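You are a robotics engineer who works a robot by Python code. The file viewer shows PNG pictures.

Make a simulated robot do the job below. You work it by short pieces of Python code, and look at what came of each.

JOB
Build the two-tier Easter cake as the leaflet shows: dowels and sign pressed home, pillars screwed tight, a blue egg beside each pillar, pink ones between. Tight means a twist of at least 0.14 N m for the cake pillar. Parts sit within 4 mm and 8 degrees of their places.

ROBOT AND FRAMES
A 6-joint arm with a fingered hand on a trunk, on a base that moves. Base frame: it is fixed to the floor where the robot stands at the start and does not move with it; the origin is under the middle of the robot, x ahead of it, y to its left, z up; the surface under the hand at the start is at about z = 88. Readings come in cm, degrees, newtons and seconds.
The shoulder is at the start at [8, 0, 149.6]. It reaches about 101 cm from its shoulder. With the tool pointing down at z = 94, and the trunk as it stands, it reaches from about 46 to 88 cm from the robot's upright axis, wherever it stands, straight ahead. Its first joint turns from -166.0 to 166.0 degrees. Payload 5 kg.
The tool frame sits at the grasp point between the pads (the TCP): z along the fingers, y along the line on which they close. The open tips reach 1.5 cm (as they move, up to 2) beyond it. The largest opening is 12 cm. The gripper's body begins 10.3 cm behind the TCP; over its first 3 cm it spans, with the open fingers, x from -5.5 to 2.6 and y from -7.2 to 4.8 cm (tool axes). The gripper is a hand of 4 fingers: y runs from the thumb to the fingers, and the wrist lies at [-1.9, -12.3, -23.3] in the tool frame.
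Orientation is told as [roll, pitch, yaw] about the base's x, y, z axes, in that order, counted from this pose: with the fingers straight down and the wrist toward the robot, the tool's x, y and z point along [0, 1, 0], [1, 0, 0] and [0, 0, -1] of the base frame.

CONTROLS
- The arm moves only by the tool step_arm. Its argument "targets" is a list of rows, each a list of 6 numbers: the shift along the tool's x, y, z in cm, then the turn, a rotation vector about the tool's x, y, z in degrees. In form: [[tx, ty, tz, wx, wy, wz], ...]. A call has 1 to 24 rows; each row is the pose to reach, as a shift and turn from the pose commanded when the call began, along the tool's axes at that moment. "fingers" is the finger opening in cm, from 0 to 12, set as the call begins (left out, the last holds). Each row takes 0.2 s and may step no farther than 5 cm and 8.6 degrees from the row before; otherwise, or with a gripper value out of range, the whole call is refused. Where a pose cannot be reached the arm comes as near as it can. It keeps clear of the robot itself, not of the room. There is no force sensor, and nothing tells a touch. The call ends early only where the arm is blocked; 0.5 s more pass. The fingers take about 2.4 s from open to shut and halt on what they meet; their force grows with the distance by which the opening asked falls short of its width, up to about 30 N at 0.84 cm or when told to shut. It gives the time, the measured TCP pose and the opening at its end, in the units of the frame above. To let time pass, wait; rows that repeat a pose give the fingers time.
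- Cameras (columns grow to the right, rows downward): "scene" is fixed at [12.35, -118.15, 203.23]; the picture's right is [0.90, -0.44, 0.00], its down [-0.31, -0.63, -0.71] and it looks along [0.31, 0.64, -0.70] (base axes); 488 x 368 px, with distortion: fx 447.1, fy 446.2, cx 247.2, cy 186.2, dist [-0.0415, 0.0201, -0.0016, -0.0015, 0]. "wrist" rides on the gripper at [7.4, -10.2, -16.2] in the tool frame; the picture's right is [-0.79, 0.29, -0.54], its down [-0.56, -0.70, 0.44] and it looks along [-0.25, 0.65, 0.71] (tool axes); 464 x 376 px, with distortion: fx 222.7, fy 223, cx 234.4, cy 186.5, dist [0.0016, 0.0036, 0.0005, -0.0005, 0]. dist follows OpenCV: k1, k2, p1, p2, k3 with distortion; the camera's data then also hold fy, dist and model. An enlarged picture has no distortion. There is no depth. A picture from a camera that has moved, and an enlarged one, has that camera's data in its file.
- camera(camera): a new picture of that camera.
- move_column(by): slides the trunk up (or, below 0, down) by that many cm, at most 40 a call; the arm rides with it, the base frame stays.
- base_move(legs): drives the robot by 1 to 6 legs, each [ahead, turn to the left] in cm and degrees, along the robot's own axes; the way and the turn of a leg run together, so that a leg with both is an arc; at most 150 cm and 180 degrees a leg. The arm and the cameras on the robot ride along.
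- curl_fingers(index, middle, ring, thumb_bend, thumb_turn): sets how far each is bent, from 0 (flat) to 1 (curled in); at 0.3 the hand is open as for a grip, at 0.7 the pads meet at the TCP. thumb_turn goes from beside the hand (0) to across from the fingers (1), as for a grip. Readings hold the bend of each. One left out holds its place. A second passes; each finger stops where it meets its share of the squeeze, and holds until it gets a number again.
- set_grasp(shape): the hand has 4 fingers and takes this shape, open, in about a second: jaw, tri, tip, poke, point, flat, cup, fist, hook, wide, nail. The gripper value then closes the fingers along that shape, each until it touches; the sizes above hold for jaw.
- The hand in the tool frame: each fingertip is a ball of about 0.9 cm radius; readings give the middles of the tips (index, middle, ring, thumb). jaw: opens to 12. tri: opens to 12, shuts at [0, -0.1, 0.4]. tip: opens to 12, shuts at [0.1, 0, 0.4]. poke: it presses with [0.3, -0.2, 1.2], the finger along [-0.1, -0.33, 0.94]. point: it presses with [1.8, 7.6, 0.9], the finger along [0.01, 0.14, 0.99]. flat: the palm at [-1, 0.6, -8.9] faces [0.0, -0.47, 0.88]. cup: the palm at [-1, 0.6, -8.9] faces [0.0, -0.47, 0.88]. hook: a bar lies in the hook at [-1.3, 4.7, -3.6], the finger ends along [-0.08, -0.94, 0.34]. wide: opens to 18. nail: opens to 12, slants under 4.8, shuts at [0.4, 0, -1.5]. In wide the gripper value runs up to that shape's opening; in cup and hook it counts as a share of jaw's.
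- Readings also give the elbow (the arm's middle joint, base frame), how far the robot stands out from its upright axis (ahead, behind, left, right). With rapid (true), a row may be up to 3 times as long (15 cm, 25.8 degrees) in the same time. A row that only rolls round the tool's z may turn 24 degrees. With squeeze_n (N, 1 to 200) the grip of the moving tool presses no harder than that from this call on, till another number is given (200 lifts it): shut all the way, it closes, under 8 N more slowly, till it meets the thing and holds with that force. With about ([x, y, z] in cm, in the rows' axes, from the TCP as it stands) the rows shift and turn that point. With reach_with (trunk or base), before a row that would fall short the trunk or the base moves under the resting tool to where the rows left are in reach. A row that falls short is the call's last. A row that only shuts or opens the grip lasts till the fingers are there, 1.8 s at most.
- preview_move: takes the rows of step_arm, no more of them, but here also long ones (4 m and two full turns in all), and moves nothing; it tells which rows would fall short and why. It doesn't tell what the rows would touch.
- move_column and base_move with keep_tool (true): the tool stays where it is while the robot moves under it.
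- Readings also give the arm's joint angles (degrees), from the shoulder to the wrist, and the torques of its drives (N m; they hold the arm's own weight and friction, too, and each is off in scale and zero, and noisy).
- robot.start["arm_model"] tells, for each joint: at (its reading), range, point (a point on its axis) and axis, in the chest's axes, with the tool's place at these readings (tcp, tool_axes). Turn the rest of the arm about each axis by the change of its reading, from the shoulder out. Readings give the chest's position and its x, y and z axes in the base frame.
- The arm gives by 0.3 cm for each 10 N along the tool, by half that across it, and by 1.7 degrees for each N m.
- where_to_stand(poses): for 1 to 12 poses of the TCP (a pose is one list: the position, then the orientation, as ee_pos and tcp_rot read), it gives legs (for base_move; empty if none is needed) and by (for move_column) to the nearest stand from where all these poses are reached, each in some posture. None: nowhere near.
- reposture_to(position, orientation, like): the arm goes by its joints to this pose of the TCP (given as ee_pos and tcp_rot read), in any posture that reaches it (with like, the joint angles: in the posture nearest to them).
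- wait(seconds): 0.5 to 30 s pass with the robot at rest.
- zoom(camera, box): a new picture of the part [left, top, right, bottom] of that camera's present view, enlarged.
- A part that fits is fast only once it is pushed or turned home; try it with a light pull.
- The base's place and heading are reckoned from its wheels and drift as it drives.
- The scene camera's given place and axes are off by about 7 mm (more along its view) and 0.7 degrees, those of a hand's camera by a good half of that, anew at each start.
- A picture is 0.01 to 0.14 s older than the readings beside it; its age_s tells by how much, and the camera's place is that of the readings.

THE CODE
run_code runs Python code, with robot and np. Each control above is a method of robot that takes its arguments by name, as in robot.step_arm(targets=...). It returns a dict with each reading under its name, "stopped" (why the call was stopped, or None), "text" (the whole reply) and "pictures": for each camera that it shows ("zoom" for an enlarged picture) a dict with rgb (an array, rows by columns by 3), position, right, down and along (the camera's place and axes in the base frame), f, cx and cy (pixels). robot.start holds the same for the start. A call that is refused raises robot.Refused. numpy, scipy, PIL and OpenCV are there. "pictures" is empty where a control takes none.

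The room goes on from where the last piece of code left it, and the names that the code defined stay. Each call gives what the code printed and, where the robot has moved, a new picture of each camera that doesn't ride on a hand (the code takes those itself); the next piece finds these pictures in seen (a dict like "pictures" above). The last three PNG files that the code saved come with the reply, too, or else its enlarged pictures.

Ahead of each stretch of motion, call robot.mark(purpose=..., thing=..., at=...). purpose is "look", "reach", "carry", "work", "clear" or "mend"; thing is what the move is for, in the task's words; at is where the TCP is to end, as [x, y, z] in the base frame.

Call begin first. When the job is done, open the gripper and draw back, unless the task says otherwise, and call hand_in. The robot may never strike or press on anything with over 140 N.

Request:
begin()

```text
The code runs in /workdir/runs/start0.
clock: 0.0
ee_pos: [65.07, 29.37, 119.97]
tcp_rot: [0.0, 0.0, 0.0]
gripper_width: 11.97
shape: jaw
bend: [0.3, 0.3, 0.3, 0.3, 0.97]
fingertips: [[0.83, 6.82, 0.32], [-1.4, 6.91, 0.44], [-3.6, 6.92, 0.03], [0.08, -6.86, 0.28]]
joint angles: [-31.4, 37.5, 0.0, 102.7, -19.1, -106.6, 20.4]
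joint torques: [-0.45, 24.64, 1.55, 6.32, -0.23, 1.16, 0.22]
elbow: [31.93, 14.59, 119.41]
trunk travel left (down, up): [-77.5, 6.5]
robot x, y, heading: [0.05, 0.01, 0.1]
stands out: [74.4, 29.6, 38.4, 33.8]
chest position: [0.02, 0.03, 149.51]
chest axes: [[1.0, 0.0, -0.0001], [0.0, 1.0, -0.0001], [0.0001, 0.0001, 1.0]]
at 0 s; pictures: scene
```

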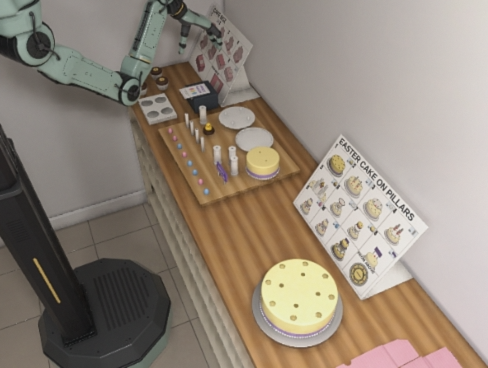

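```python
import cv2, json
from PIL import Image
print({k:(v if k not in ('pictures',) else None) for k,v in robot.start.items()})
def save(p,name):
    Image.fromarray(p['rgb']).save(name)
r=robot.zoom(camera='scene',box=[285,125,435,305]); p=r['pictures']['zoom']; print(p['rgb'].shape, {k:v for k,v in p.items() if k!='rgb'}); save(p,'leaf.png')
r=robot.zoom(camera='scene',box=[150,85,310,210]); p=r['pictures']['zoom']; save(p,'board.png')
r=robot.zoom(camera='scene',box=[240,245,360,355]); p=r['pictures']['zoom']; save(p,'cake.png')
```

```text
{'stopped': None, 'text': 'clock: 0.0\nee_pos: [65.07, 29.37, 119.97]\ntcp_rot: [0.0, 0.0, 0.0]\ngripper_width: 11.97\nshape: jaw\nbend: [0.3, 0.3, 0.3, 0.3, 0.97]\nfingertips: [[0.83, 6.82, 0.32], [-1.4, 6.91, 0.44], [-3.6, 6.92, 0.03], [0.08, -6.86, 0.28]]\njoint angles: [-31.4, 37.5, 0.0, 102.7, -19.1, -106.6, 20.4]\njoint torques: [-0.45, 24.64, 1.55, 6.32, -0.23, 1.16, 0.22]\nelbow: [31.93, 14.59, 119.41]\ntrunk travel left (down, up): [-77.5, 6.5]\nrobot x, y, heading: [0.05, 0.01, 0.1]\nstands out: [74.4, 29.6, 38.4, 33.8]\nchest position: [0.02, 0.03, 149.51]\nchest axes: [[1.0, 0.0, -0.0001], [0.0, 1.0, -0.0001], [0.0001, 0.0001, 1.0]]', 'clock': 0.0, 'ee_pos': [65.07, 29.37, 119.97], 'tcp_rot': [0.0, 0.0, 0.0], 'gripper_width': 11.97, 'shape': 'jaw', 'bend': [0.3, 0.3, 0.3, 0.3, 0.97], 'fingertips': [[0.83, 6.82, 0.32], [-1.4, 6.91, 0.44], [-3.6, 6.92, 0.03], [0.08, -6.86, 0.28]], 'joint angles': [-31.4, 37.5, 0.0, 102.7, -19.1, -106.6, 20.4], 'joint torques': [-0.45, 24.64, 1.55, 6.32, -0.23, 1.16, 0.22], 'elbow': [31.93, 14.59, 119.41], 'trunk travel left (down, up)': [-77.5, 6.5], 'robot x, y, heading': [0.05, 0.01, 0.1], 'stands out': [74.4, 29.6, 38.4, 33.8], 'chest position': [0.02, 0.03, 149.51], 'chest axes':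 [[1.0, 0.0, -0.0001], [0.0, 1.0, -0.0001], [0.0001, 0.0001, 1.0]], 'pictures': None, 'arm_model': {'at': [-31.39, 37.5, 0.0, 102.73, -19.06, -106.57, 20.35], 'range': [[-164.0, 164.0], [-66.0, 124.0], [0.0, 0.0], [2.0, 147.0], [-164.0, 164.0], [-115.0, 115.0], [-172.0, 172.0]], 'point': [[7.98, -0.02, 10.51], [7.99, -0.02, 0.01], [14.33, 3.86, -9.68], [31.77, 14.5, -29.93], [40.25, 19.67, -24.04], [52.87, 27.37, -6.28], [57.08, 27.37, -11.87]], 'axis': [[0.0001, 0.0001, -1.0], [0.5208, -0.8537, 0.0], [0.0, 0.0, 0.0], [0.5208, -0.8537, 0.0], [0.546, 0.3331, 0.7687], [0.2779, -0.9376, 0.2089], [0.6018, 0.0004, -0.7987]], 'slides': [False, False, False, False, False, False, False], 'tcp': [65.16, 29.32, -29.58], 'tool_axes': [[-0.0002, 1.0, 0.0004], [1.0, 0.0002, -0.0001], [-0.0001, 0.0004, -1.0]]}}
(372, 488, 3) {'position': array([  12.35, -118.15,  203.23]), 'right': array([ 0.8982, -0.4396,  0.    ]), 'down': array([-0.3097, -0.6327, -0.7098]), 'along': array([ 0.312 ,  0.6375, -0.7044]), 'f': 913.4, 'cx': 11.0, 'cy': 126.0, 'age_s': 0.102}
at 0 s; pictures: leaf.png, board.png, cake.png
```

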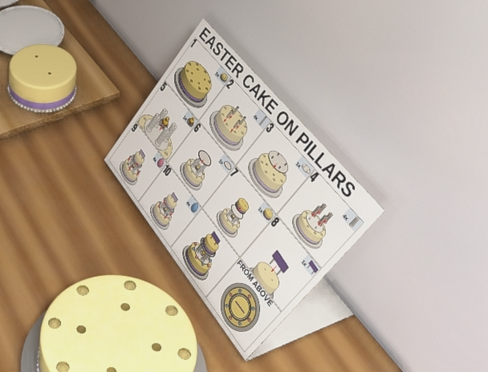

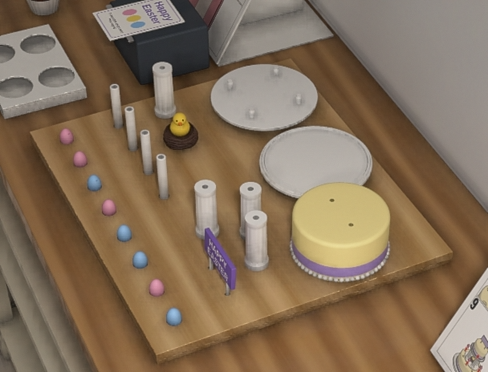

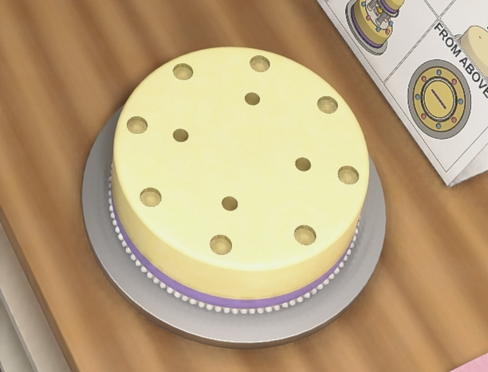

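```python
def zoom(cam,box,name=None,scale=1):
    r=robot.zoom(camera=cam,box=box); p=r['pictures']['zoom']
    if name:
        im=Image.fromarray(p['rgb'])
        if scale!=1: im=im.resize((int(im.width*scale),int(im.height*scale)),Image.LANCZOS)
        im.save(name)
    return p
a=zoom('scene',[315,140,385,200],'l1.png',2)
b=zoom('scene',[292,172,362,232],'l2.png',2)
c=zoom('scene',[345,190,425,255],'l3.png',2)
```

```text
at 0 s; pictures: l1.png, l2.png, l3.png
```

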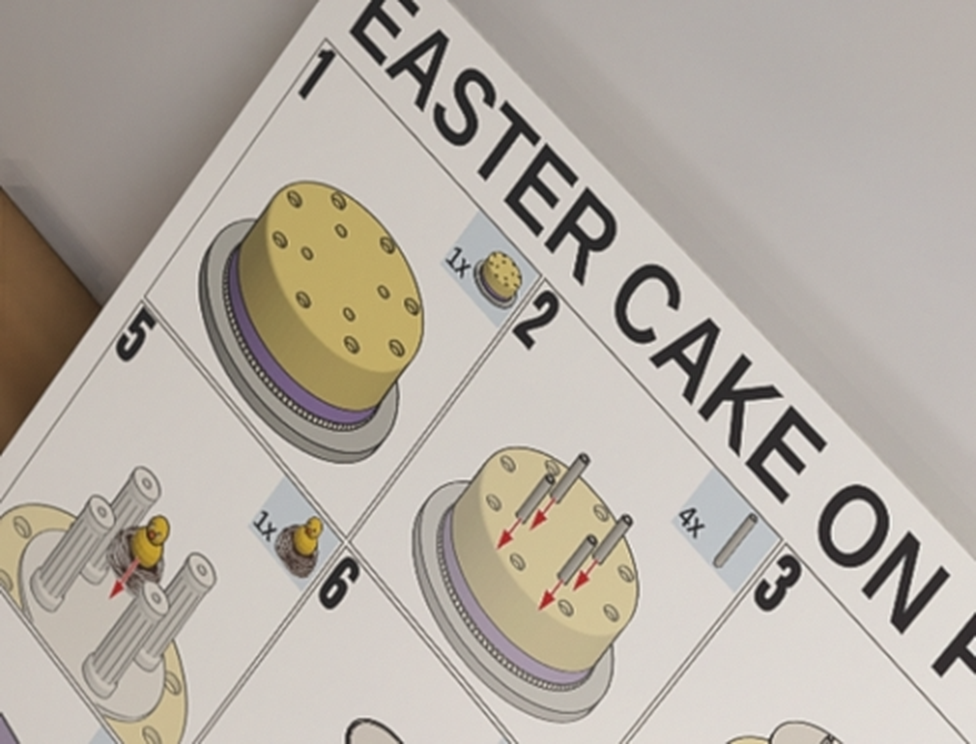

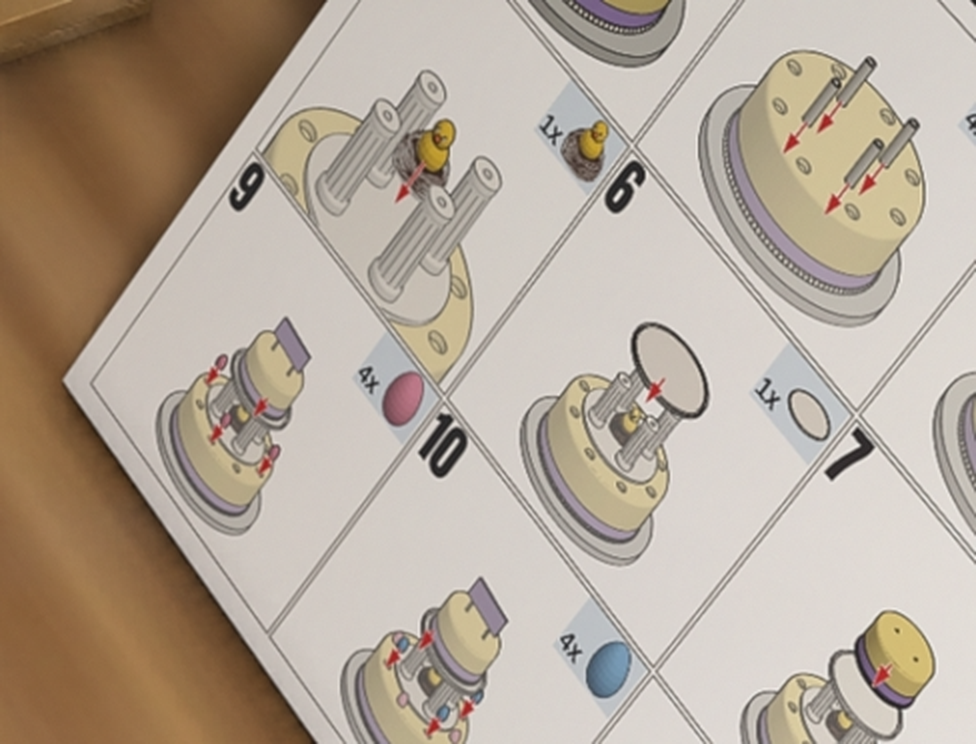

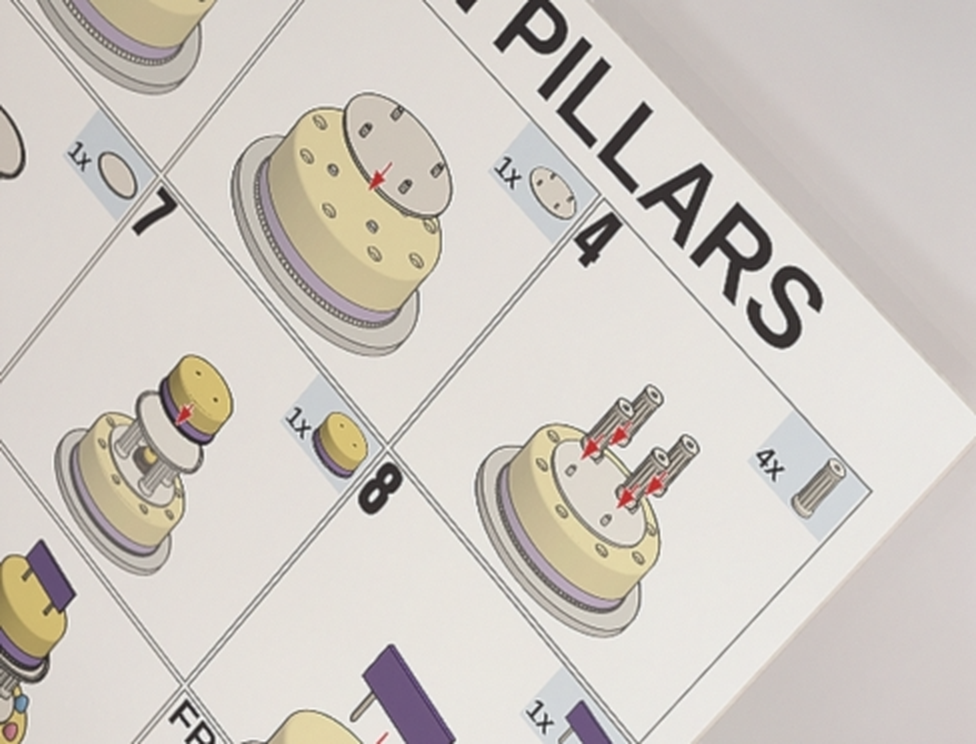

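```python
a=zoom('scene',[320,215,390,270],'l4.png',2)
b=zoom('scene',[335,240,400,298],'l5.png',2)
c=zoom('scene',[170,0,270,110],'l6.png',2)
```

```text
at 0 s; pictures: l4.png, l5.png, l6.png
```

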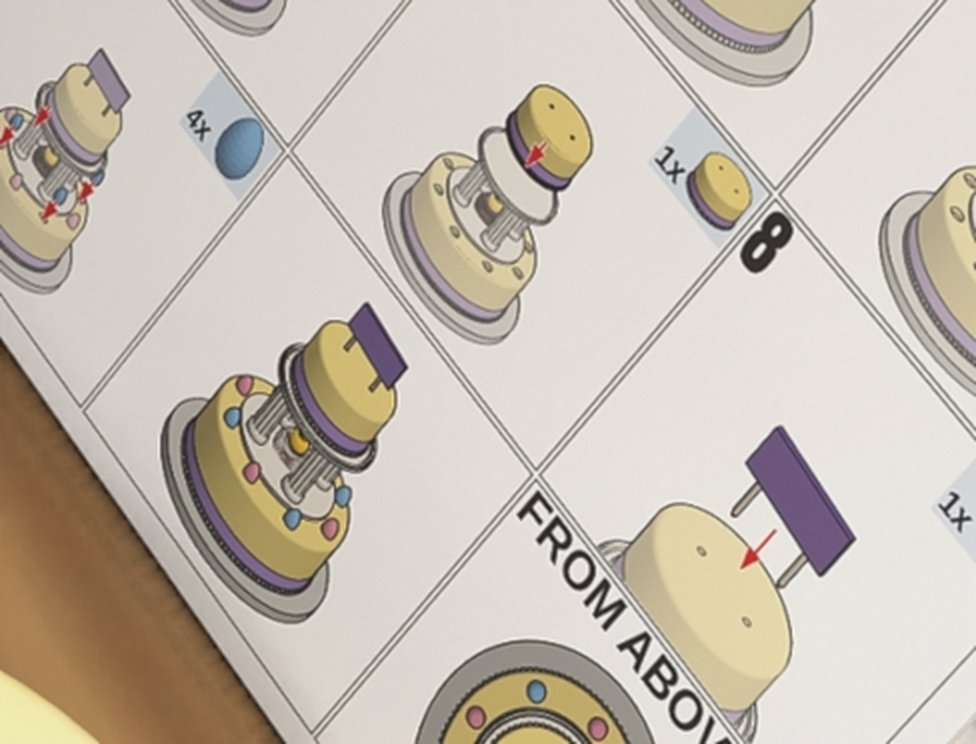

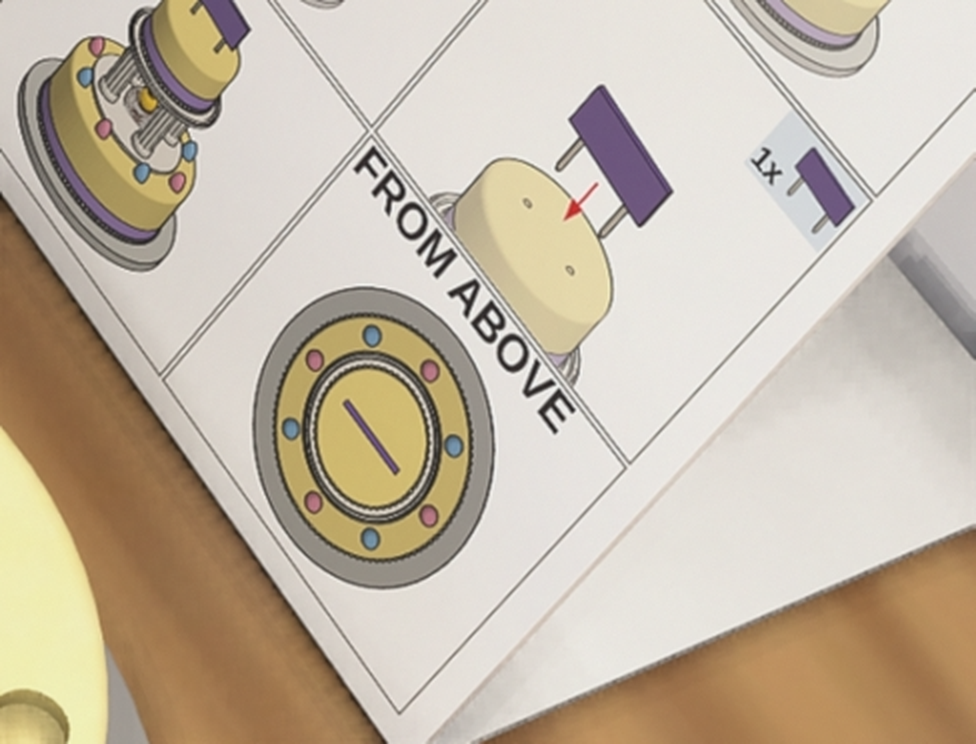

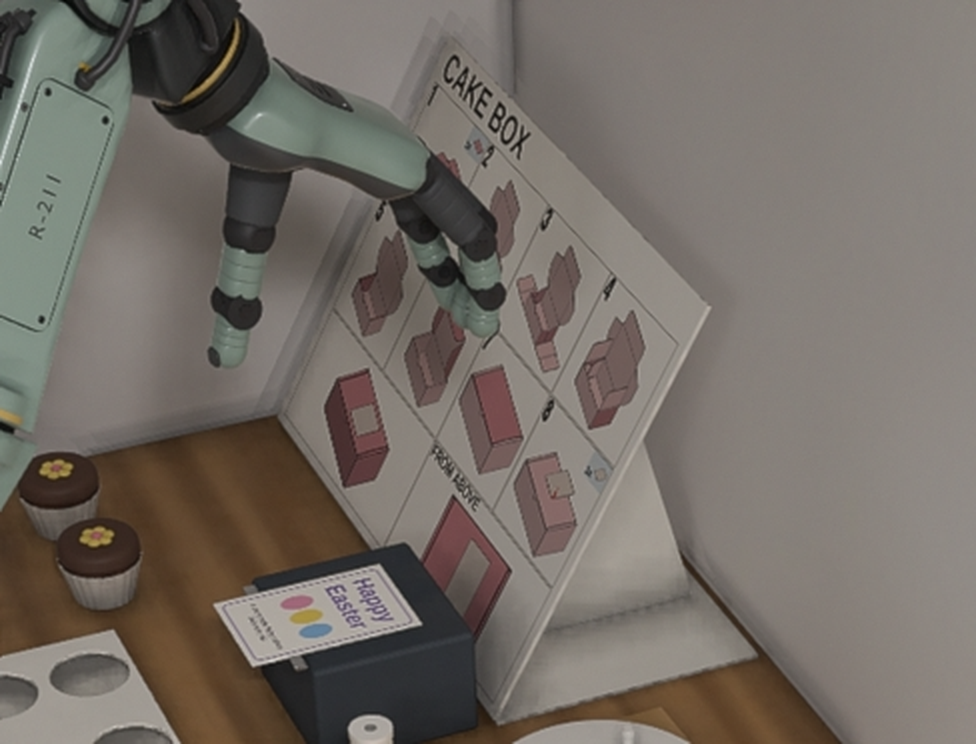

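```python
def ray(p,u,v):
    if 'dist' in p and p.get('dist') is not None:
        K=np.array([[p['f'],0,p['cx']],[0,p.get('fy',p['f']),p['cy']],[0,0,1]])
        x,y=cv2.undistortPoints(np.array([[[u,v]]],float),K,np.array(p['dist'],float))[0,0]
    else:
        x=(u-p['cx'])/p['f']; y=(v-p['cy'])/p.get('fy',p['f'])
    d=x*np.array(p['right'])+y*np.array(p['down'])+np.array(p['along'])
    return np.array(p['position'],float), d/np.linalg.norm(d)
def onz(p,u,v,z):
    o,d=ray(p,u,v); return o+d*(z-o[2])/d[2]
def proj(p,P):
    P=np.atleast_2d(np.array(P,float))-np.array(p['position'])
    c=np.stack([P@p['right'],P@p['down'],P@p['along']],1)
    if 'dist' in p and p.get('dist') is not None:
        K=np.array([[p['f'],0,p['cx']],[0,p.get('fy',p['f']),p['cy']],[0,0,1]])
        uv=cv2.projectPoints(c,np.zeros(3),np.zeros(3),K,np.array(p['dist'],float))[0][:,0]
    else:
        uv=np.stack([p['cx']+p['f']*c[:,0]/c[:,2],p['cy']+p.get('fy',p['f'])*c[:,1]/c[:,2]],1)
    return uv
Z={}
Z['dow']=zoom('scene',[165,98,230,155],'z1.png',2)
Z['pil']=zoom('scene',[185,138,260,200],'z2.png',2)
Z['pla']=zoom('scene',[210,100,295,185],'z3.png',2)
for k in Z: print(k,{a:b for a,b in Z[k].items() if a!='rgb'})
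print({a:b for a,b in robot.start['pictures']['scene'].items() if a!='rgb'})
```

```text
dow {'position': array([  12.35, -118.15,  203.23]), 'right': array([ 0.8982, -0.4396,  0.    ]), 'down': array([-0.3097, -0.6327, -0.7098]), 'along': array([ 0.312 ,  0.6375, -0.7044]), 'f': 2909.5, 'cx': 567.8, 'cy': 575.5, 'age_s': 0.102}
pil {'position': array([  12.35, -118.15,  203.23]), 'right': array([ 0.8982, -0.4396,  0.    ]), 'down': array([-0.3097, -0.6327, -0.7098]), 'along': array([ 0.312 ,  0.6375, -0.7044]), 'f': 2680.5, 'cx': 391.9, 'cy': 289.4, 'age_s': 0.102}
pla {'position': array([  12.35, -118.15,  203.23]), 'right': array([ 0.8982, -0.4396,  0.    ]), 'down': array([-0.3097, -0.6327, -0.7098]), 'along': array([ 0.312 ,  0.6375, -0.7044]), 'f': 1951.8, 'cx': 220.5, 'cy': 377.4, 'age_s': 0.102}
{'position': array([  12.35, -118.15,  203.23]), 'right': array([ 0.8982, -0.4396,  0.    ]), 'down': array([-0.3097, -0.6327, -0.7098]), 'along': array([ 0.312 ,  0.6375, -0.7044]), 'f': 447.1, 'cx': 247.2, 'cy': 186.2, 'fy': 446.2, 'dist': array([-0.0415,  0.0201, -0.0016, -0.0015,  0.    ]), 'model': 'radial', 'age_s': 0.102}
at 0 s; pictures: z1.png, z2.png, z3.png
```

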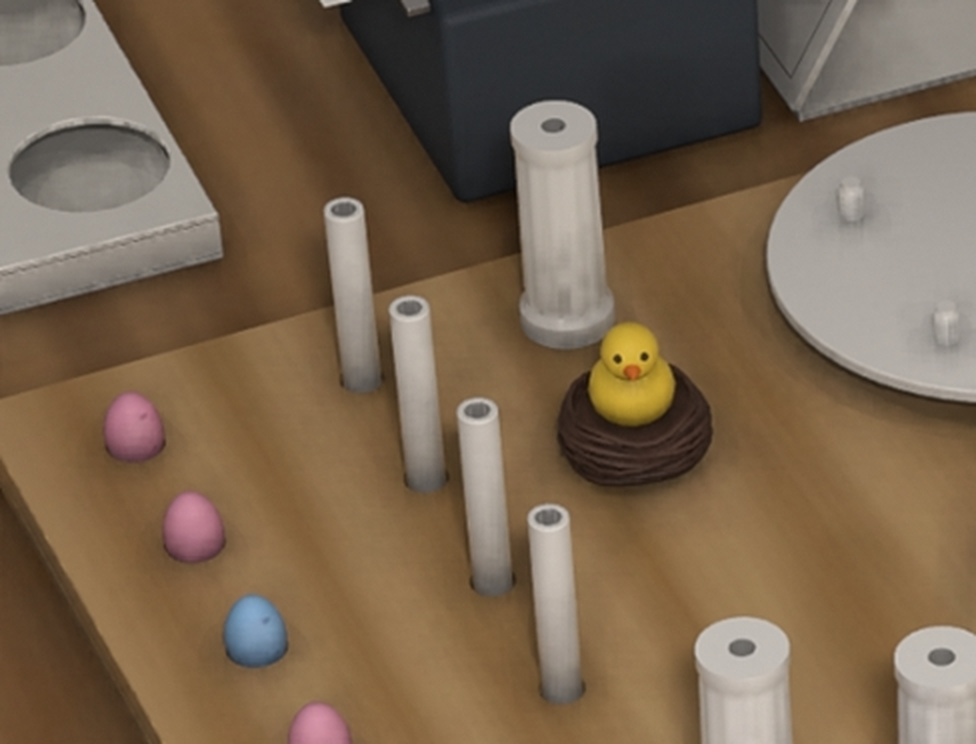

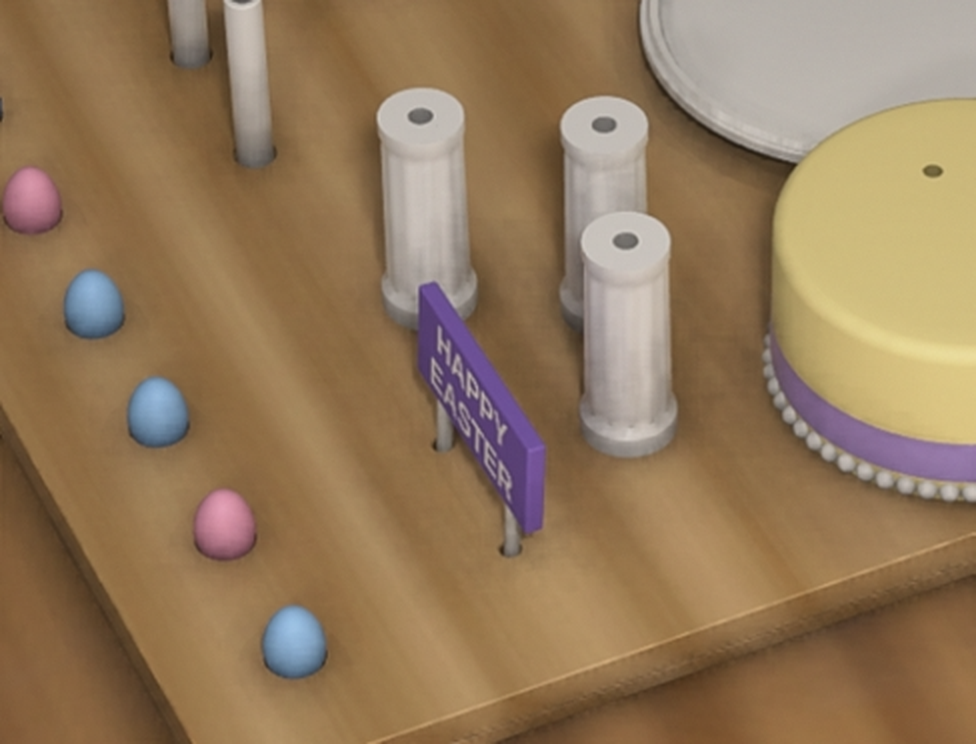

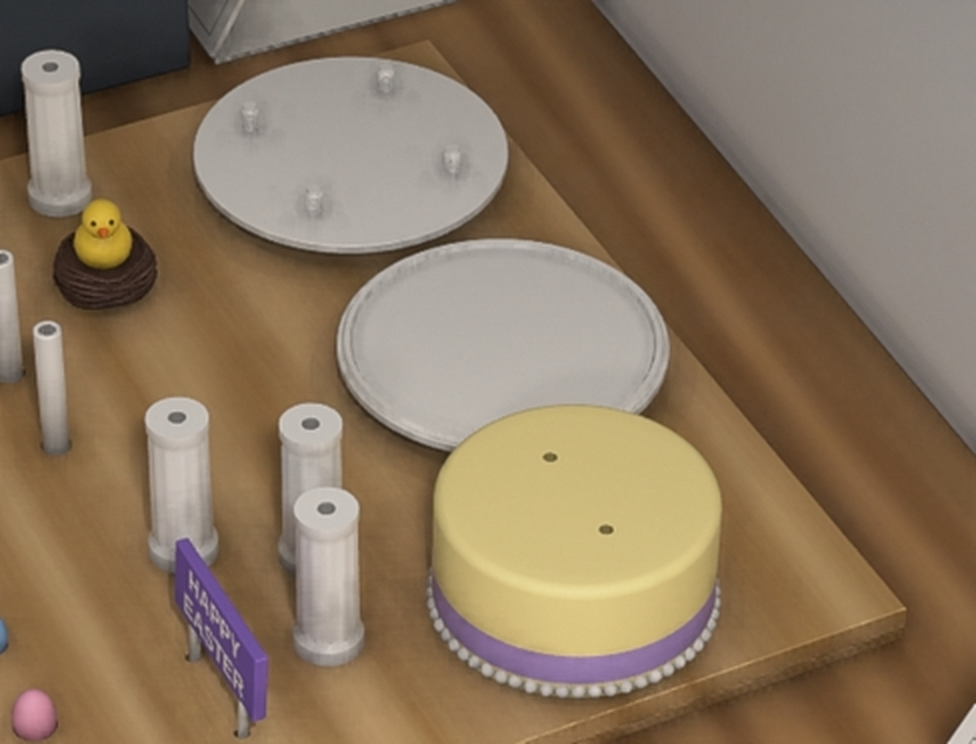

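```python
def cam(name,fn=None,scale=2):
    p=robot.camera(camera=name)['pictures'][name]
    if fn:
        im=Image.fromarray(p['rgb']); im.resize((im.width*scale,im.height*scale),Image.LANCZOS).save(fn)
    return p
W0=cam('wrist','w0.png')
print({a:b for a,b in W0.items() if a!='rgb'})
S0=cam('scene','s0.png')
for nm,(u,v) in dict(d1=(361,380),d2=(426,480),d3=(492,582),d4=(562,690),p1=(567,322),nest=(636,450),e1=(134,443),e2=(194,543),e3=(256,648)).items():
    print(nm,onz(Z['dow'],u/2,v/2,90).round(1))
for u,v in [(297,305),(158,129),(201,205),(298,170),(248,97)]:
    print(onz(S0,u,v,88).round(1))
```

```text
{'position': array([ 54.97,  36.87, 136.1 ]), 'right': array([ 0.2872, -0.7892,  0.5428]), 'down': array([-0.6995, -0.5599, -0.4439]), 'along': array([ 0.6544, -0.2522, -0.7129]), 'f': 222.7, 'cx': 234.4, 'cy': 186.5, 'fy': 223.0, 'dist': array([ 0.0016,  0.0036,  0.0005, -0.0005,  0.    ]), 'model': 'radial', 'age_s': 0.027}
d1 [55.7 26.5 90. ]
d2 [55.7 20.8 90. ]
d3 [55.7 15.2 90. ]
d4 [55.7  9.5 90. ]
p1 [62.7 26.5 90. ]
nest [62.1 19.3 90. ]
e1 [48.1 26.6 90. ]
e2 [48.1 21.  90. ]
e3 [48.1 15.4 90. ]
[ 54.8 -64.2  88. ]
[44.7 33.4 88. ]
[ 44.7 -15.2  88. ]
[ 84.6 -14.5  88. ]
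[89.3 38.2 88. ]
at 0 s; pictures: w0.png, s0.png
```

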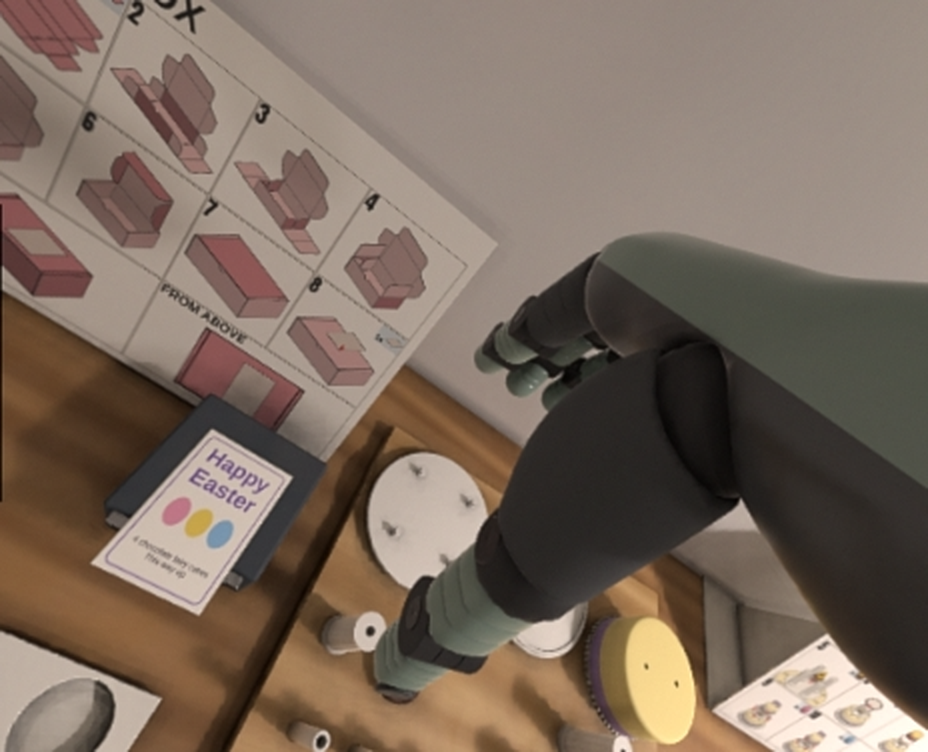

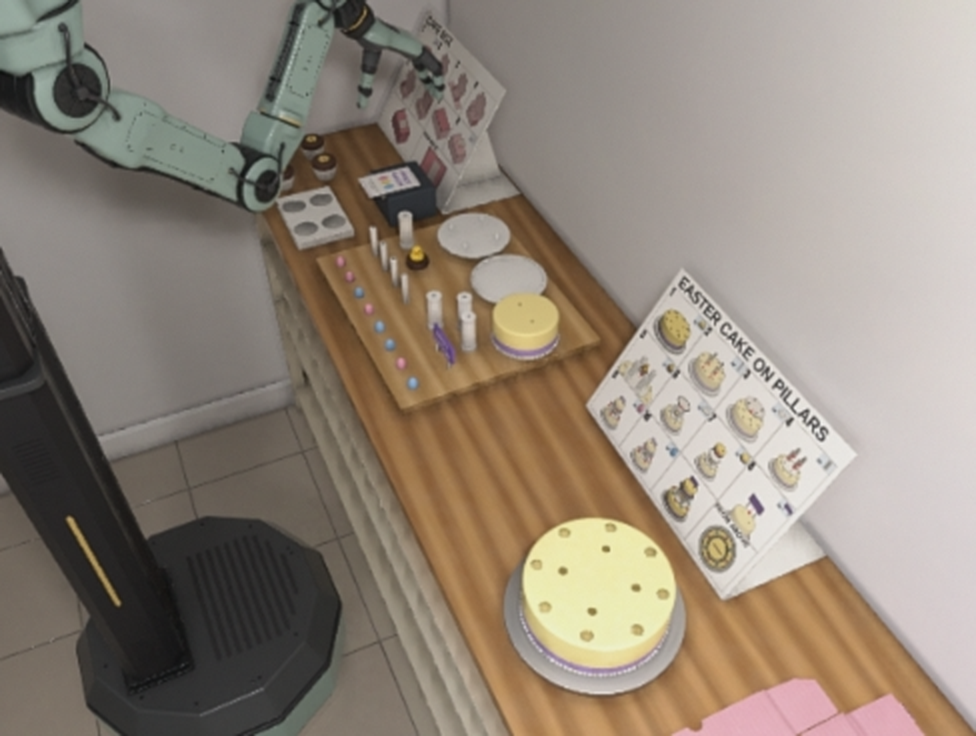

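```python
Z['cake']=zoom('scene',[245,250,350,350],'z1.png',2)
Z['sp']=zoom('scene',[214,102,260,134],'z2.png',2)
Z['tp']=zoom('scene',[230,122,285,182],'z3.png',2)
for u,v in [(131,110),(252,367),(190,240)]:
    print(onz(S0,u,v,88).round(1))
```

```text
[38.3 51.9 88. ]
[ 35.  -74.8  88. ]
[ 35.6 -28.1  88. ]
at 0 s; pictures: z1.png, z2.png, z3.png
```

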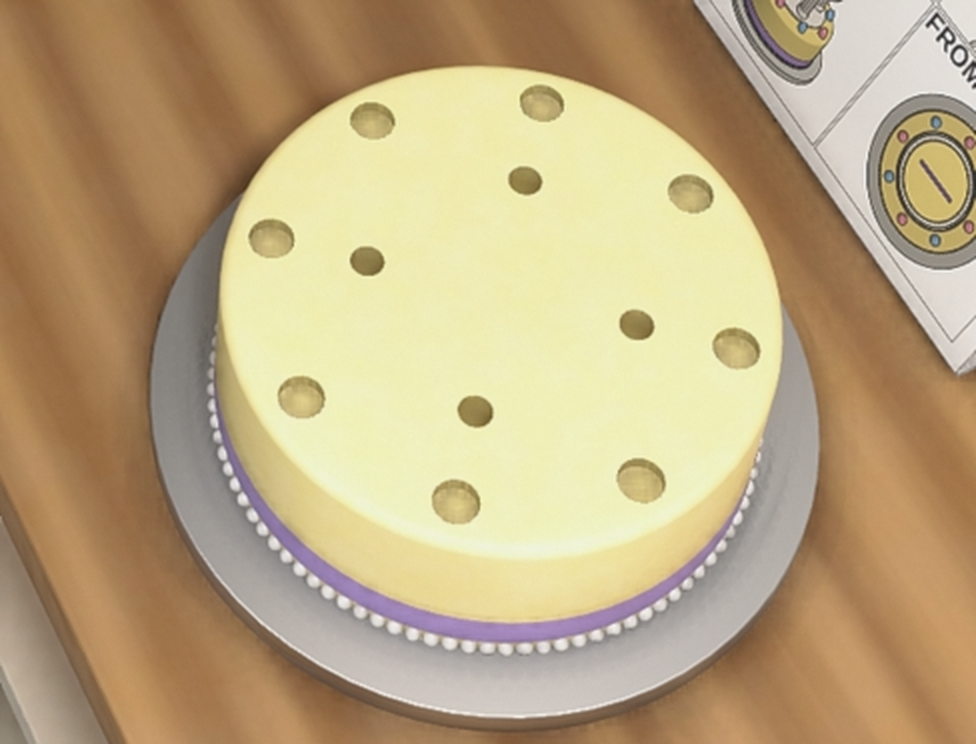

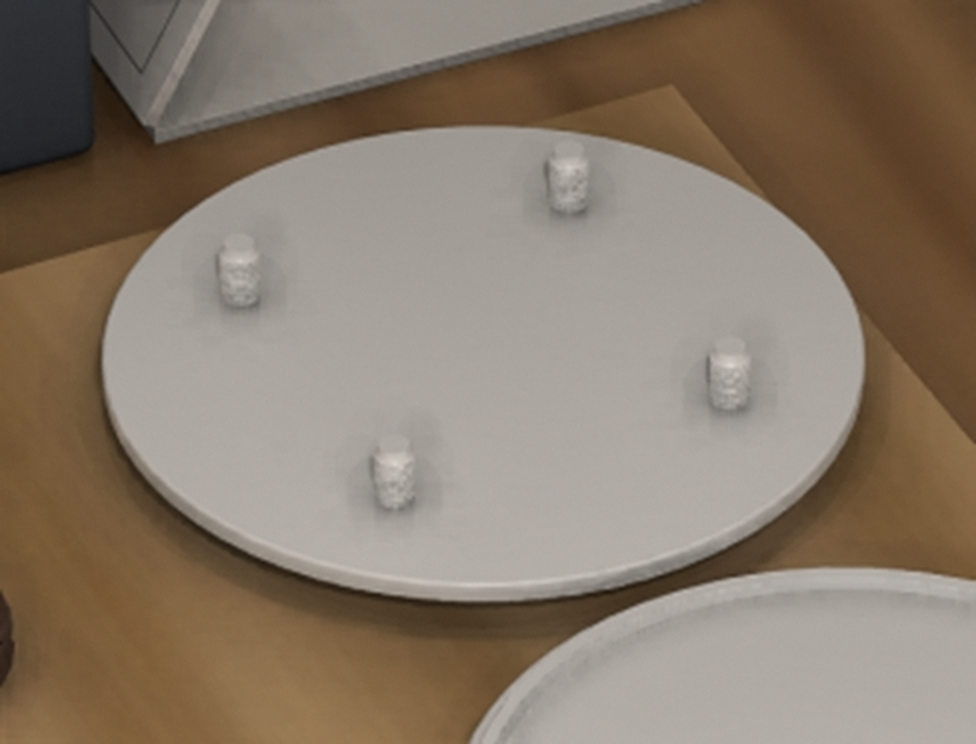

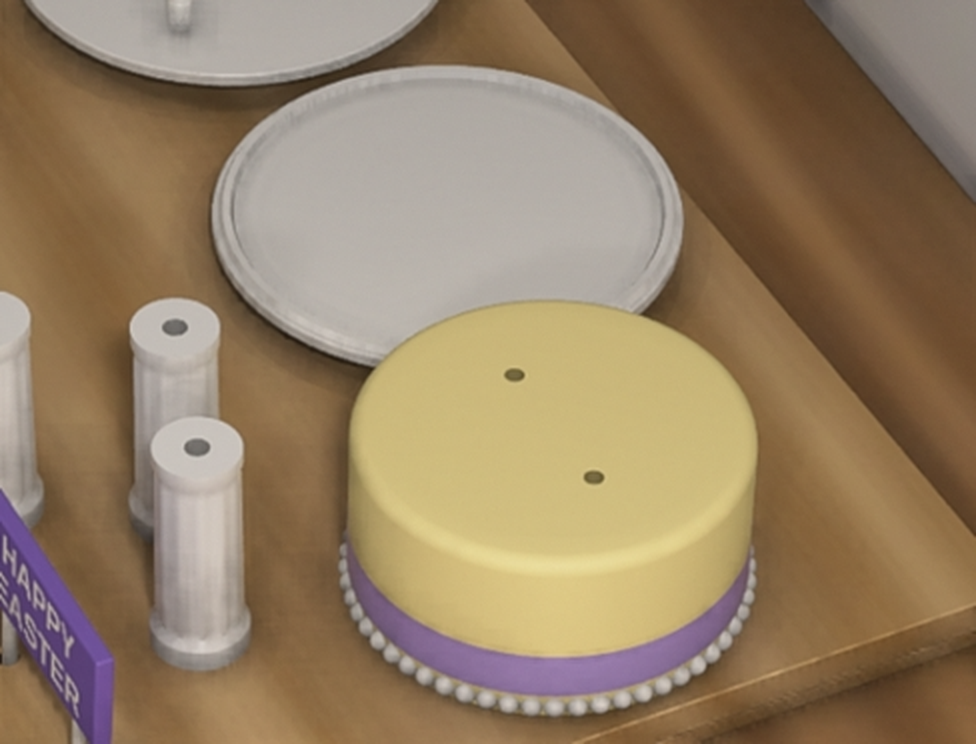

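```python
def circfit(P):
    P=np.array(P)[:,:2]; A=np.c_[2*P,np.ones(len(P))]; b=(P**2).sum(1)
    s=np.linalg.lstsq(A,b,rcond=None)[0]; r=np.sqrt(s[2]+s[0]**2+s[1]**2)
    return s[:2].round(2),round(r,2),(np.linalg.norm(P-s[:2],axis=1)-r).round(2)
def pz(p,pts,z,s=2): return np.array([onz(p,(u+.5)/s-.5,(v+.5)/s-.5,z) for u,v in pts])
c=Z['cake']
drum=[(151,385),(819,440),(500,717),(200,560),(760,610),(240,197),(790,315),(330,675),(650,690)]
print('drum',circfit(pz(c,drum,89.2)))
beads=[(212,380),(246,513),(345,603),(505,650),(660,611),(740,515)]
print('beads',circfit(pz(c,beads,89.5)))
holes=[(525,180),(367,261),(475,411),(636,324)]
seats=[(372,120),(541,103),(690,193),(736,348),(640,480),(456,501),(301,397),(271,238)]
for z in (96,97,98):
    print(z,circfit(pz(c,holes,z)),circfit(pz(c,seats,z)))
print(pz(c,holes,97).round(2)); print(pz(c,seats,97).round(2))
print('hole w',np.linalg.norm(np.diff(pz(c,[(457,411),(493,411)],97),axis=0)),np.linalg.norm(np.diff(pz(c,[(432,501),(480,501)],97),axis=0)))
c=Z['sp']
print('sp',circfit(pz(c,[(103,355),(864,350),(470,126),(480,586),(200,511),(770,500),(240,180),(730,180)],91)))
print(pz(c,[(240,298),(569,203),(729,400),(394,498)],91).round(2))
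c=Z['tp']
print('tp',circfit(pz(c,[(212,212),(683,212),(440,66),(300,335),(620,312),(290,105),(600,102)],91.3)))
print('tier beads',circfit(pz(c,[(343,570),(393,653),(554,708),(700,665),(752,570)],90.3)))
for z in (95,96,97): print(z,pz(c,[(514,374),(594,477)],z).round(2), pz(c,[(514,374),(594,477)],z).mean(0))
c=Z['dow']
for b,t in [((361,380),(344,207)),((426,480),(409,306)),((492,582),(478,409)),((562,690),(549,516)),((567,322),(553,125))]:
    B=pz(c,[b],90)[0]; zs=np.arange(92,104,.05); e=[np.linalg.norm(pz(c,[t],z)[0][:2]-B[:2]) for z in zs]; print(B.round(2),zs[np.argmin(e)],min(e))
print('dowel w',np.linalg.norm(np.diff(pz(c,[(528,516),(569,516)],97),axis=0)),'pillar w',np.linalg.norm(np.diff(pz(c,[(510,125),(597,125)],98),axis=0)),'nest',np.linalg.norm(np.diff(pz(c,[(558,425),(713,425)],91.5),axis=0)),'egg',np.linalg.norm(np.diff(pz(c,[(224,635),(288,635)],91),axis=0)))
```

```text
drum (array([ 54.61, -64.35]), np.float64(13.03), array([-0.08, -0.04, -0.05,  0.05,  0.02,  0.01,  0.04,  0.06, -0.02]))
beads (array([ 54.71, -64.32]), np.float64(10.66), array([-0.03,  0.1 , -0.09, -0.04,  0.1 , -0.05]))
96 (array([ 54.98, -64.01]), np.float64(5.16), array([ 0.02, -0.02,  0.02, -0.02])) (array([ 54.97, -64.  ]), np.float64(8.9), array([ 0.04,  0.01, -0.03, -0.01,  0.03,  0.01, -0.03, -0.02]))
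97 (array([ 54.58, -64.52]), np.float64(5.11), array([ 0.02, -0.02,  0.02, -0.02])) (array([ 54.57, -64.51]), np.float64(8.82), array([ 0.04,  0.01, -0.03, -0.01,  0.03,  0.01, -0.03, -0.02]))
98 (array([ 54.18, -65.02]), np.float64(5.06), array([ 0.02, -0.02,  0.02, -0.02])) (array([ 54.17, -65.01]), np.float64(8.73), array([ 0.04,  0.01, -0.03, -0.01,  0.03,  0.01, -0.03, -0.02]))
[[ 57.97 -60.66  97.  ]
 [ 50.76 -61.15  97.  ]
 [ 51.2  -68.38  97.  ]
 [ 58.39 -67.89  97.  ]]
[[ 54.05 -55.66  97.  ]
 [ 60.39 -57.87  97.  ]
 [ 63.34 -63.95  97.  ]
 [ 61.15 -70.37  97.  ]
 [ 55.08 -73.34  97.  ]
 [ 48.77 -71.17  97.  ]
 [ 45.8  -65.11  97.  ]
 [ 47.99 -58.67  97.  ]]
hole w 1.3049482929227663 1.7028128853739677
sp (array([76.4 , 22.79]), np.float64(7.63), array([-0.08, -0.02,  0.06,  0.11, -0.02, -0.05,  0.03, -0.02]))
[[72.76 26.47 91.  ]
 [80.1  26.52 91.  ]
 [80.06 19.09 91.  ]
 [72.76 19.09 91.  ]]
tp (array([76.15,  5.97]), np.float64(7.58), array([-0.06,  0.04,  0.04,  0.16, -0.16, -0.09,  0.07]))
tier beads (array([71.85, -9.52]), np.float64(6.17), array([ 0.05, -0.08,  0.04,  0.02, -0.02]))
95 [[ 72.38  -6.    95.  ]
 [ 72.36 -11.18  95.  ]] [72.36843229 -8.58975484 95.        ]
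96 [[ 71.82  -7.03  96.  ]
 [ 71.81 -12.17  96.  ]] [71.81388704 -9.60204574 96.        ]
97 [[ 71.27  -8.07  97.  ]
 [ 71.25 -13.16  97.  ]] [ 71.25934179 -10.61433665  97.        ]
[55.66 26.56 90.  ] 96.69999999999973 0.10199167671892441
[55.67 20.85 90.  ] 96.69999999999973 0.05895460116027798
[55.67 15.26 90.  ] 96.59999999999974 0.1017534190599774
[55.67  9.57 90.  ] 96.64999999999974 0.08420965493520711
[62.71 26.52 90.  ] 97.59999999999968 0.08769975598324467
dowel w 1.1939865509144882 pillar w 2.7163987637423297 nest 4.83313375472743 egg 1.9244906705682285
at 0 s; pictures: none, as the robot has not moved
```

```python
Z['base']=zoom('scene',[20,180,260,368],'z1.png',2)
Z['arm']=zoom('scene',[0,0,240,180],'z2.png',2)
from scipy.spatial.transform import Rotation as Rot
from scipy.optimize import least_squares
AM=robot.start['arm_model']
R0=np.array([[0,1,0],[1,0,0],[0,0,-1]],float).T
def rpy2R(r): return Rot.from_euler('xyz',r,degrees=True).as_matrix()@R0
def R2rpy(R): return Rot.from_matrix(R@R0.T).as_euler('xyz',degrees=True)
JI=[0,1,3,4,5,6]
AP=np.array(AM['point'])[JI]; AA=np.array(AM['axis'])[JI]; AA/=np.linalg.norm(AA,axis=1)[:,None]; AT=np.array(AM['at'])[JI]; AR=np.array(AM['range'])[JI]
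def rodr(a,t):
    K=np.array([[0,-a[2],a[1]],[a[2],0,-a[0]],[-a[1],a[0],0]]); return np.eye(3)+np.sin(t)*K+(1-np.cos(t))*K@K
def fk(q):
    R=np.eye(3); t=np.zeros(3); pts=[];ax=[]
    for i in range(6):
        pts.append(R@AP[i]+t); ax.append(R@AA[i])
        Ri=rodr(AA[i],np.radians(q[i]-AT[i])); ti=AP[i]-Ri@AP[i]
        t=R@ti+t; R=R@Ri
    return R@np.array(AM['tcp'])+t, R@np.array(AM['tool_axes']).T, np.array(pts), np.array(ax)
def ik(P,R,q0,it=40):
    q=np.array(q0,float)
    for _ in range(it):
        p,Rc,pts,ax=fk(q)
        e=np.r_[P-p,20*Rot.from_matrix(R@Rc.T).as_rotvec()]
        if np.linalg.norm(e)<0.02: break
        J=np.r_[np.cross(ax,p-pts).T,20*ax.T]
        dq=J.T@np.linalg.solve(J@J.T+0.5*np.eye(6),e)
        m=np.abs(dq).max()
        if m>0.4: dq*=0.4/m
        q=np.clip(q+np.degrees(dq),AR[:,0],AR[:,1])
    return q,np.linalg.norm(e),pts
print(fk(AT)[2])
print(robot.where_to_stand(poses=[[76.4,22.8,93,0,0,30],[48,26.6,91,0,0,0],[54.6,-64.4,104,0,0,-90],[54.6,-64.4,104,0,0,0],[54.6,-64.4,116,0,0,0]])['text'])
```

```text
[[ 7.980e+00 -2.000e-02  1.051e+01]
 [ 7.990e+00 -2.000e-02  1.000e-02]
 [ 3.177e+01  1.450e+01 -2.993e+01]
 [ 4.025e+01  1.967e+01 -2.404e+01]
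 [ 5.287e+01  2.737e+01 -6.280e+00]
 [ 5.708e+01  2.737e+01 -1.187e+01]]
legs: [[0.0, -90.0], [15.0, 0.0], [0.0, 90.0]]
by: -10.0
at 0 s; pictures: scene, z1.png, z2.png
```

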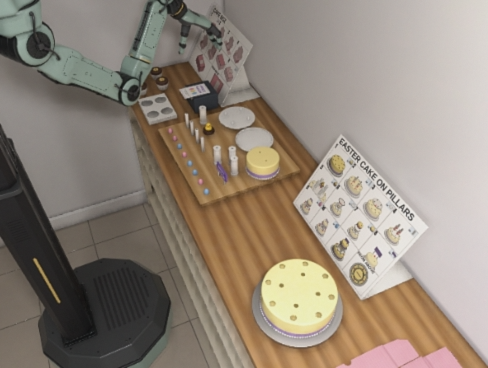

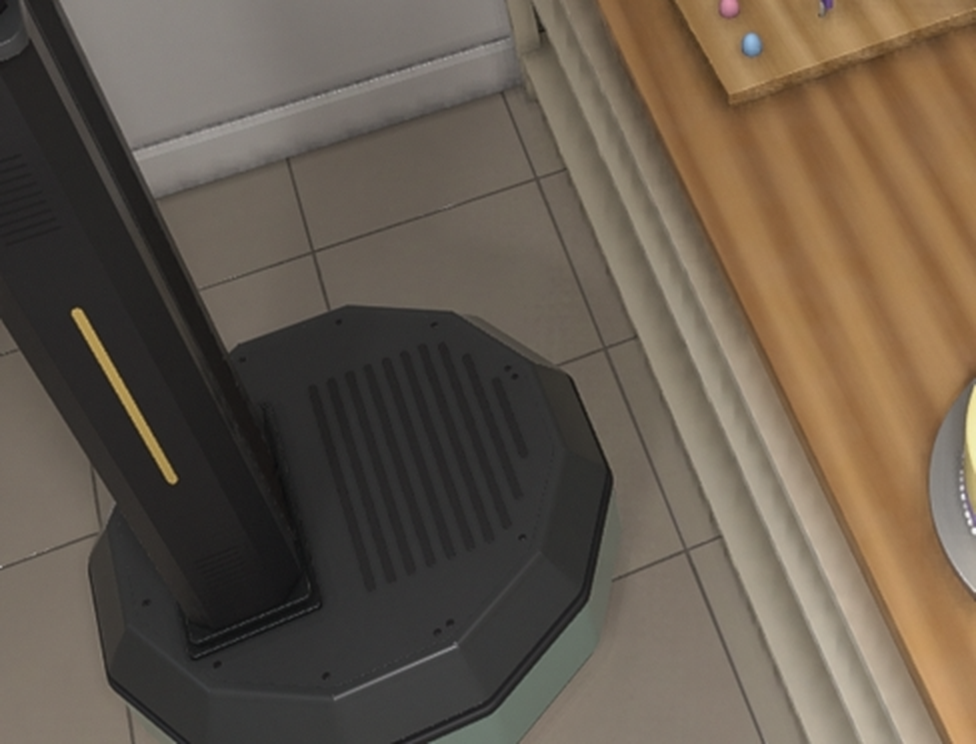

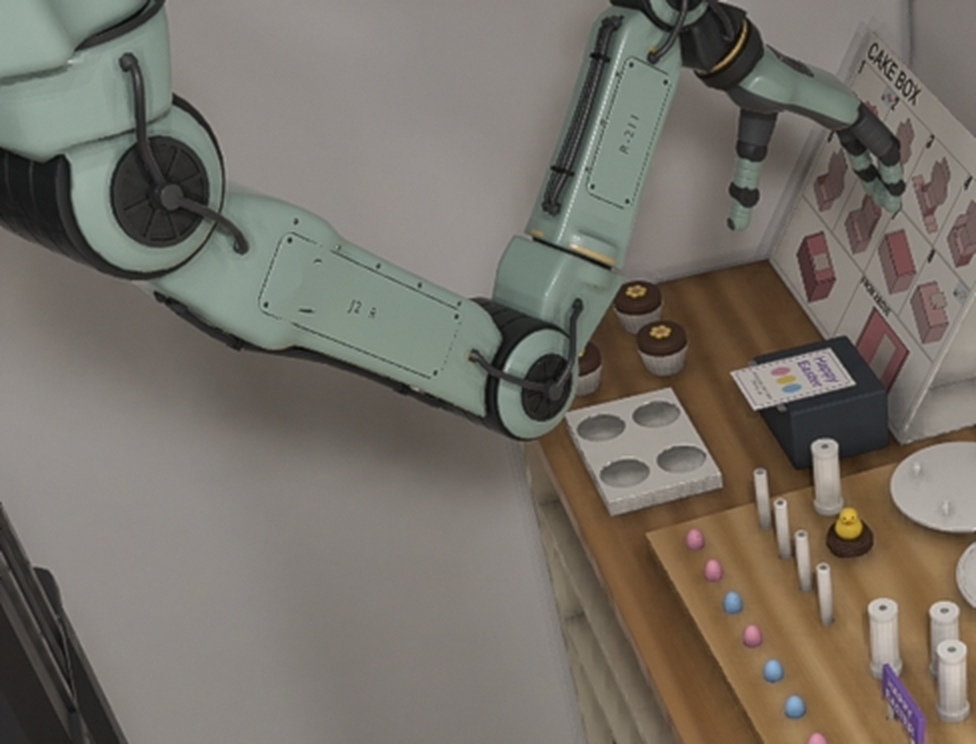

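```python
print('leaf bottom',onz(S0,294,203,88).round(1),onz(S0,362,298,88).round(1))
for z in (110,113,116,119): print(z,onz(S0,341,135,z).round(1),onz(S0,428,227,z).round(1))
print('back edge',onz(S0,300,130,88).round(1),onz(S0,450,300,88).round(1), 'leaf2',onz(S0,221,106,88).round(1),onz(S0,252,45,116).round(1))
def yawrange(P,chest,head=0,tilt=None):
    Rb=Rot.from_euler('z',head,degrees=True).as_matrix()
    Pc=Rb.T@(np.array(P)-np.array(chest))
    b=np.degrees(np.arctan2(Pc[1],Pc[0]-8))
    q0,e,_=ik(Pc,rpy2R([0,0,b]),[-b,37,90,0,-90,0],100)
    if e>0.1: return None
    out=[]
    for s in (-1,1):
        q=q0.copy(); y=0
        while y<200:
            q2,e,_=ik(Pc,rpy2R([0,0,b+s*(y+5)]),q)
            if e>0.1: break
            q=q2;y+=5
        out.append(round(b+head+s*y))
    return out
for by in (-15,-20,-25,-30):
  for cz in (149.5,144,139.5,134):
    ch=(0,by,cz)
    print(by,cz,'pillar',yawrange((51,-61,103),ch),yawrange((58.4,-68,103),ch),'sign',yawrange((54.6,-64.4,118),ch),'plate',yawrange((76.4,22.8,93),ch),'egg',yawrange((48,-13,91),ch),yawrange((48,26,91),ch))
```

```text
leaf bottom [ 74.5 -28.7  88. ] [ 73.1 -70.7  88. ]
110 [ 92.7 -25.7 110. ] [ 91.  -69.8 110. ]
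113 [ 90.1 -28.7 113. ] [ 88.5 -71.3 113. ]
116 [ 87.5 -31.6 116. ] [ 86.  -72.9 116. ]
119 [ 84.9 -34.6 119. ] [ 83.4 -74.4 119. ]
back edge [98.   6.5 88. ] [ 96.  -82.9  88. ] leaf2 [75.3 37.1 88. ] [ 88.8  33.6 116. ]
-15 149.5 pillar [-152, 73] [-131, 19] sign [-127, 63] plate [-6, 44] egg [-87, 98] [-94, 166]
-15 144 pillar [-132, 58] [-136, 29] sign [-112, 38] plate [-21, 64] egg [-77, 83] [-59, 196]
-15 139.5 pillar [-122, 38] [-141, 34] sign [-97, 23] plate [-31, 74] egg [-67, 73] [-44, 151]
-15 134 pillar [-107, 23] [-146, 34] sign [-72, 3] plate [-41, 79] egg [-52, 58] [-29, 131]
-20 149.5 pillar [-134, 61] [-144, 41] sign [-109, 36] plate None egg [-85, 110] [-71, 149]
-20 144 pillar [-119, 41] [-154, 46] sign [-94, 21] plate [-3, 47] egg [-70, 90] [-86, 164]
-20 139.5 pillar [-109, 31] [-159, 51] sign [-69, 1] plate [-13, 62] egg [-60, 80] [-56, 179]
-20 134 pillar [-94, 16] [-129, 56] sign None plate [-23, 72] egg [-45, 65] [-36, 149]
-25 149.5 pillar [-125, 55] [-155, 60] sign [-95, 25] plate None egg [-78, 117] [-48, 132]
-25 144 pillar [-110, 35] [-140, 70] sign [-70, 5] plate None egg [-63, 102] [-58, 147]
-25 139.5 pillar [-100, 25] [-125, 75] sign None plate [15, 40] egg [-53, 87] [-68, 157]
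-25 134 pillar [-75, 5] [-110, 50] sign None plate [-5, 55] egg [-38, 72] [-48, 167]
-30 149.5 pillar [-116, 49] [-142, 83] sign [-81, 19] plate None egg [-72, 123] [-26, 119]
-30 144 pillar [-101, 34] [-122, 73] sign None plate None egg [-57, 108] [-41, 129]
-30 139.5 pillar [-86, 19] [-112, 53] sign None plate None egg [-47, 98] [-46, 139]
-30 134 pillar [-56, -6] [-97, 33] sign None plate None egg [-32, 83] [-56, 144]
at 0 s; pictures: none, as the robot has not moved
```

```python
import time
class St: pass
st=St(); st.last=robot.start; st.log=[]
def upd(r):
    st.last=r; return r
def meas():
    return np.array(st.last['ee_pos'],float), rpy2R(st.last['tcp_rot'])
def show(r=None):
    r=r or st.last
    print('t',r['clock'],'pos',r['ee_pos'],'rot',r['tcp_rot'],'w',r['gripper_width'],'stop',r['stopped']); print('  tips',r['fingertips'],'bend',r['bend']); print('  q',r['joint angles'],'tau',r['joint torques'],'chest',r['chest position'])
robot.mark(purpose='reach',thing='dowel',at=[65,9.4,120])
r=upd(robot.base_move(legs=[[0,-90],[20,0],[0,90]])); print(r['text'])
r=upd(robot.set_grasp(shape='tri')); print(r['text'])
W1=cam('wrist','w1.png')
```

```text
clock: 10.6
ee_pos: [65.89, 7.98, 120.03]
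tcp_rot: [-0.1, 0.0, -0.6]
gripper_width: 11.96
shape: jaw
bend: [0.3, 0.3, 0.3, 0.3, 0.97]
fingertips: [[0.83, 6.82, 0.32], [-1.4, 6.91, 0.44], [-3.6, 6.92, 0.03], [0.08, -6.86, 0.28]]
joint angles: [-31.4, 37.6, 0.0, 102.7, -19.1, -106.6, 20.3]
joint torques: [-0.64, 24.6, 1.7, 6.64, -0.29, 1.07, 0.25]
elbow: [32.12, -6.69, 119.88]
trunk travel left (down, up): [-77.5, 6.5]
robot x, y, heading: [0.65, -20.79, -0.5]
stands out: [74.4, 29.6, 38.5, 33.8]
chest position: [0.34, -20.64, 149.63]
chest axes: [[0.9999, -0.0106, 0.0], [0.0106, 0.9999, -0.0003], [0.0, 0.0003, 1.0]]
clock: 11.5
ee_pos: [65.84, 7.83, 120.14]
tcp_rot: [0.0, 0.0, -0.7]
gripper_width: 11.84
shape: tri
bend: [0.31, 0.3, 0.94, 0.3, 0.97]
fingertips: [[1.09, 6.8, 0.45], [-1.1, 6.97, 0.46], [-3.35, -0.77, -6.28], [0.04, -6.96, 0.17]]
joint angles: [-31.4, 37.6, 0.0, 102.7, -19.1, -106.6, 20.3]
joint torques: [-0.38, 24.46, 2.49, 7.55, -0.12, 1.2, 0.09]
elbow: [32.12, -6.69, 119.88]
trunk travel left (down, up): [-77.5, 6.5]
robot x, y, heading: [0.65, -20.79, -0.6]
stands out: [74.4, 29.6, 38.5, 33.8]
chest position: [0.34, -20.67, 149.63]
chest axes: [[0.9999, -0.0118, 0.0], [0.0118, 0.9999, -0.0001], [0.0, 0.0001, 1.0]]
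at 12 s; pictures: scene, w1.png
```

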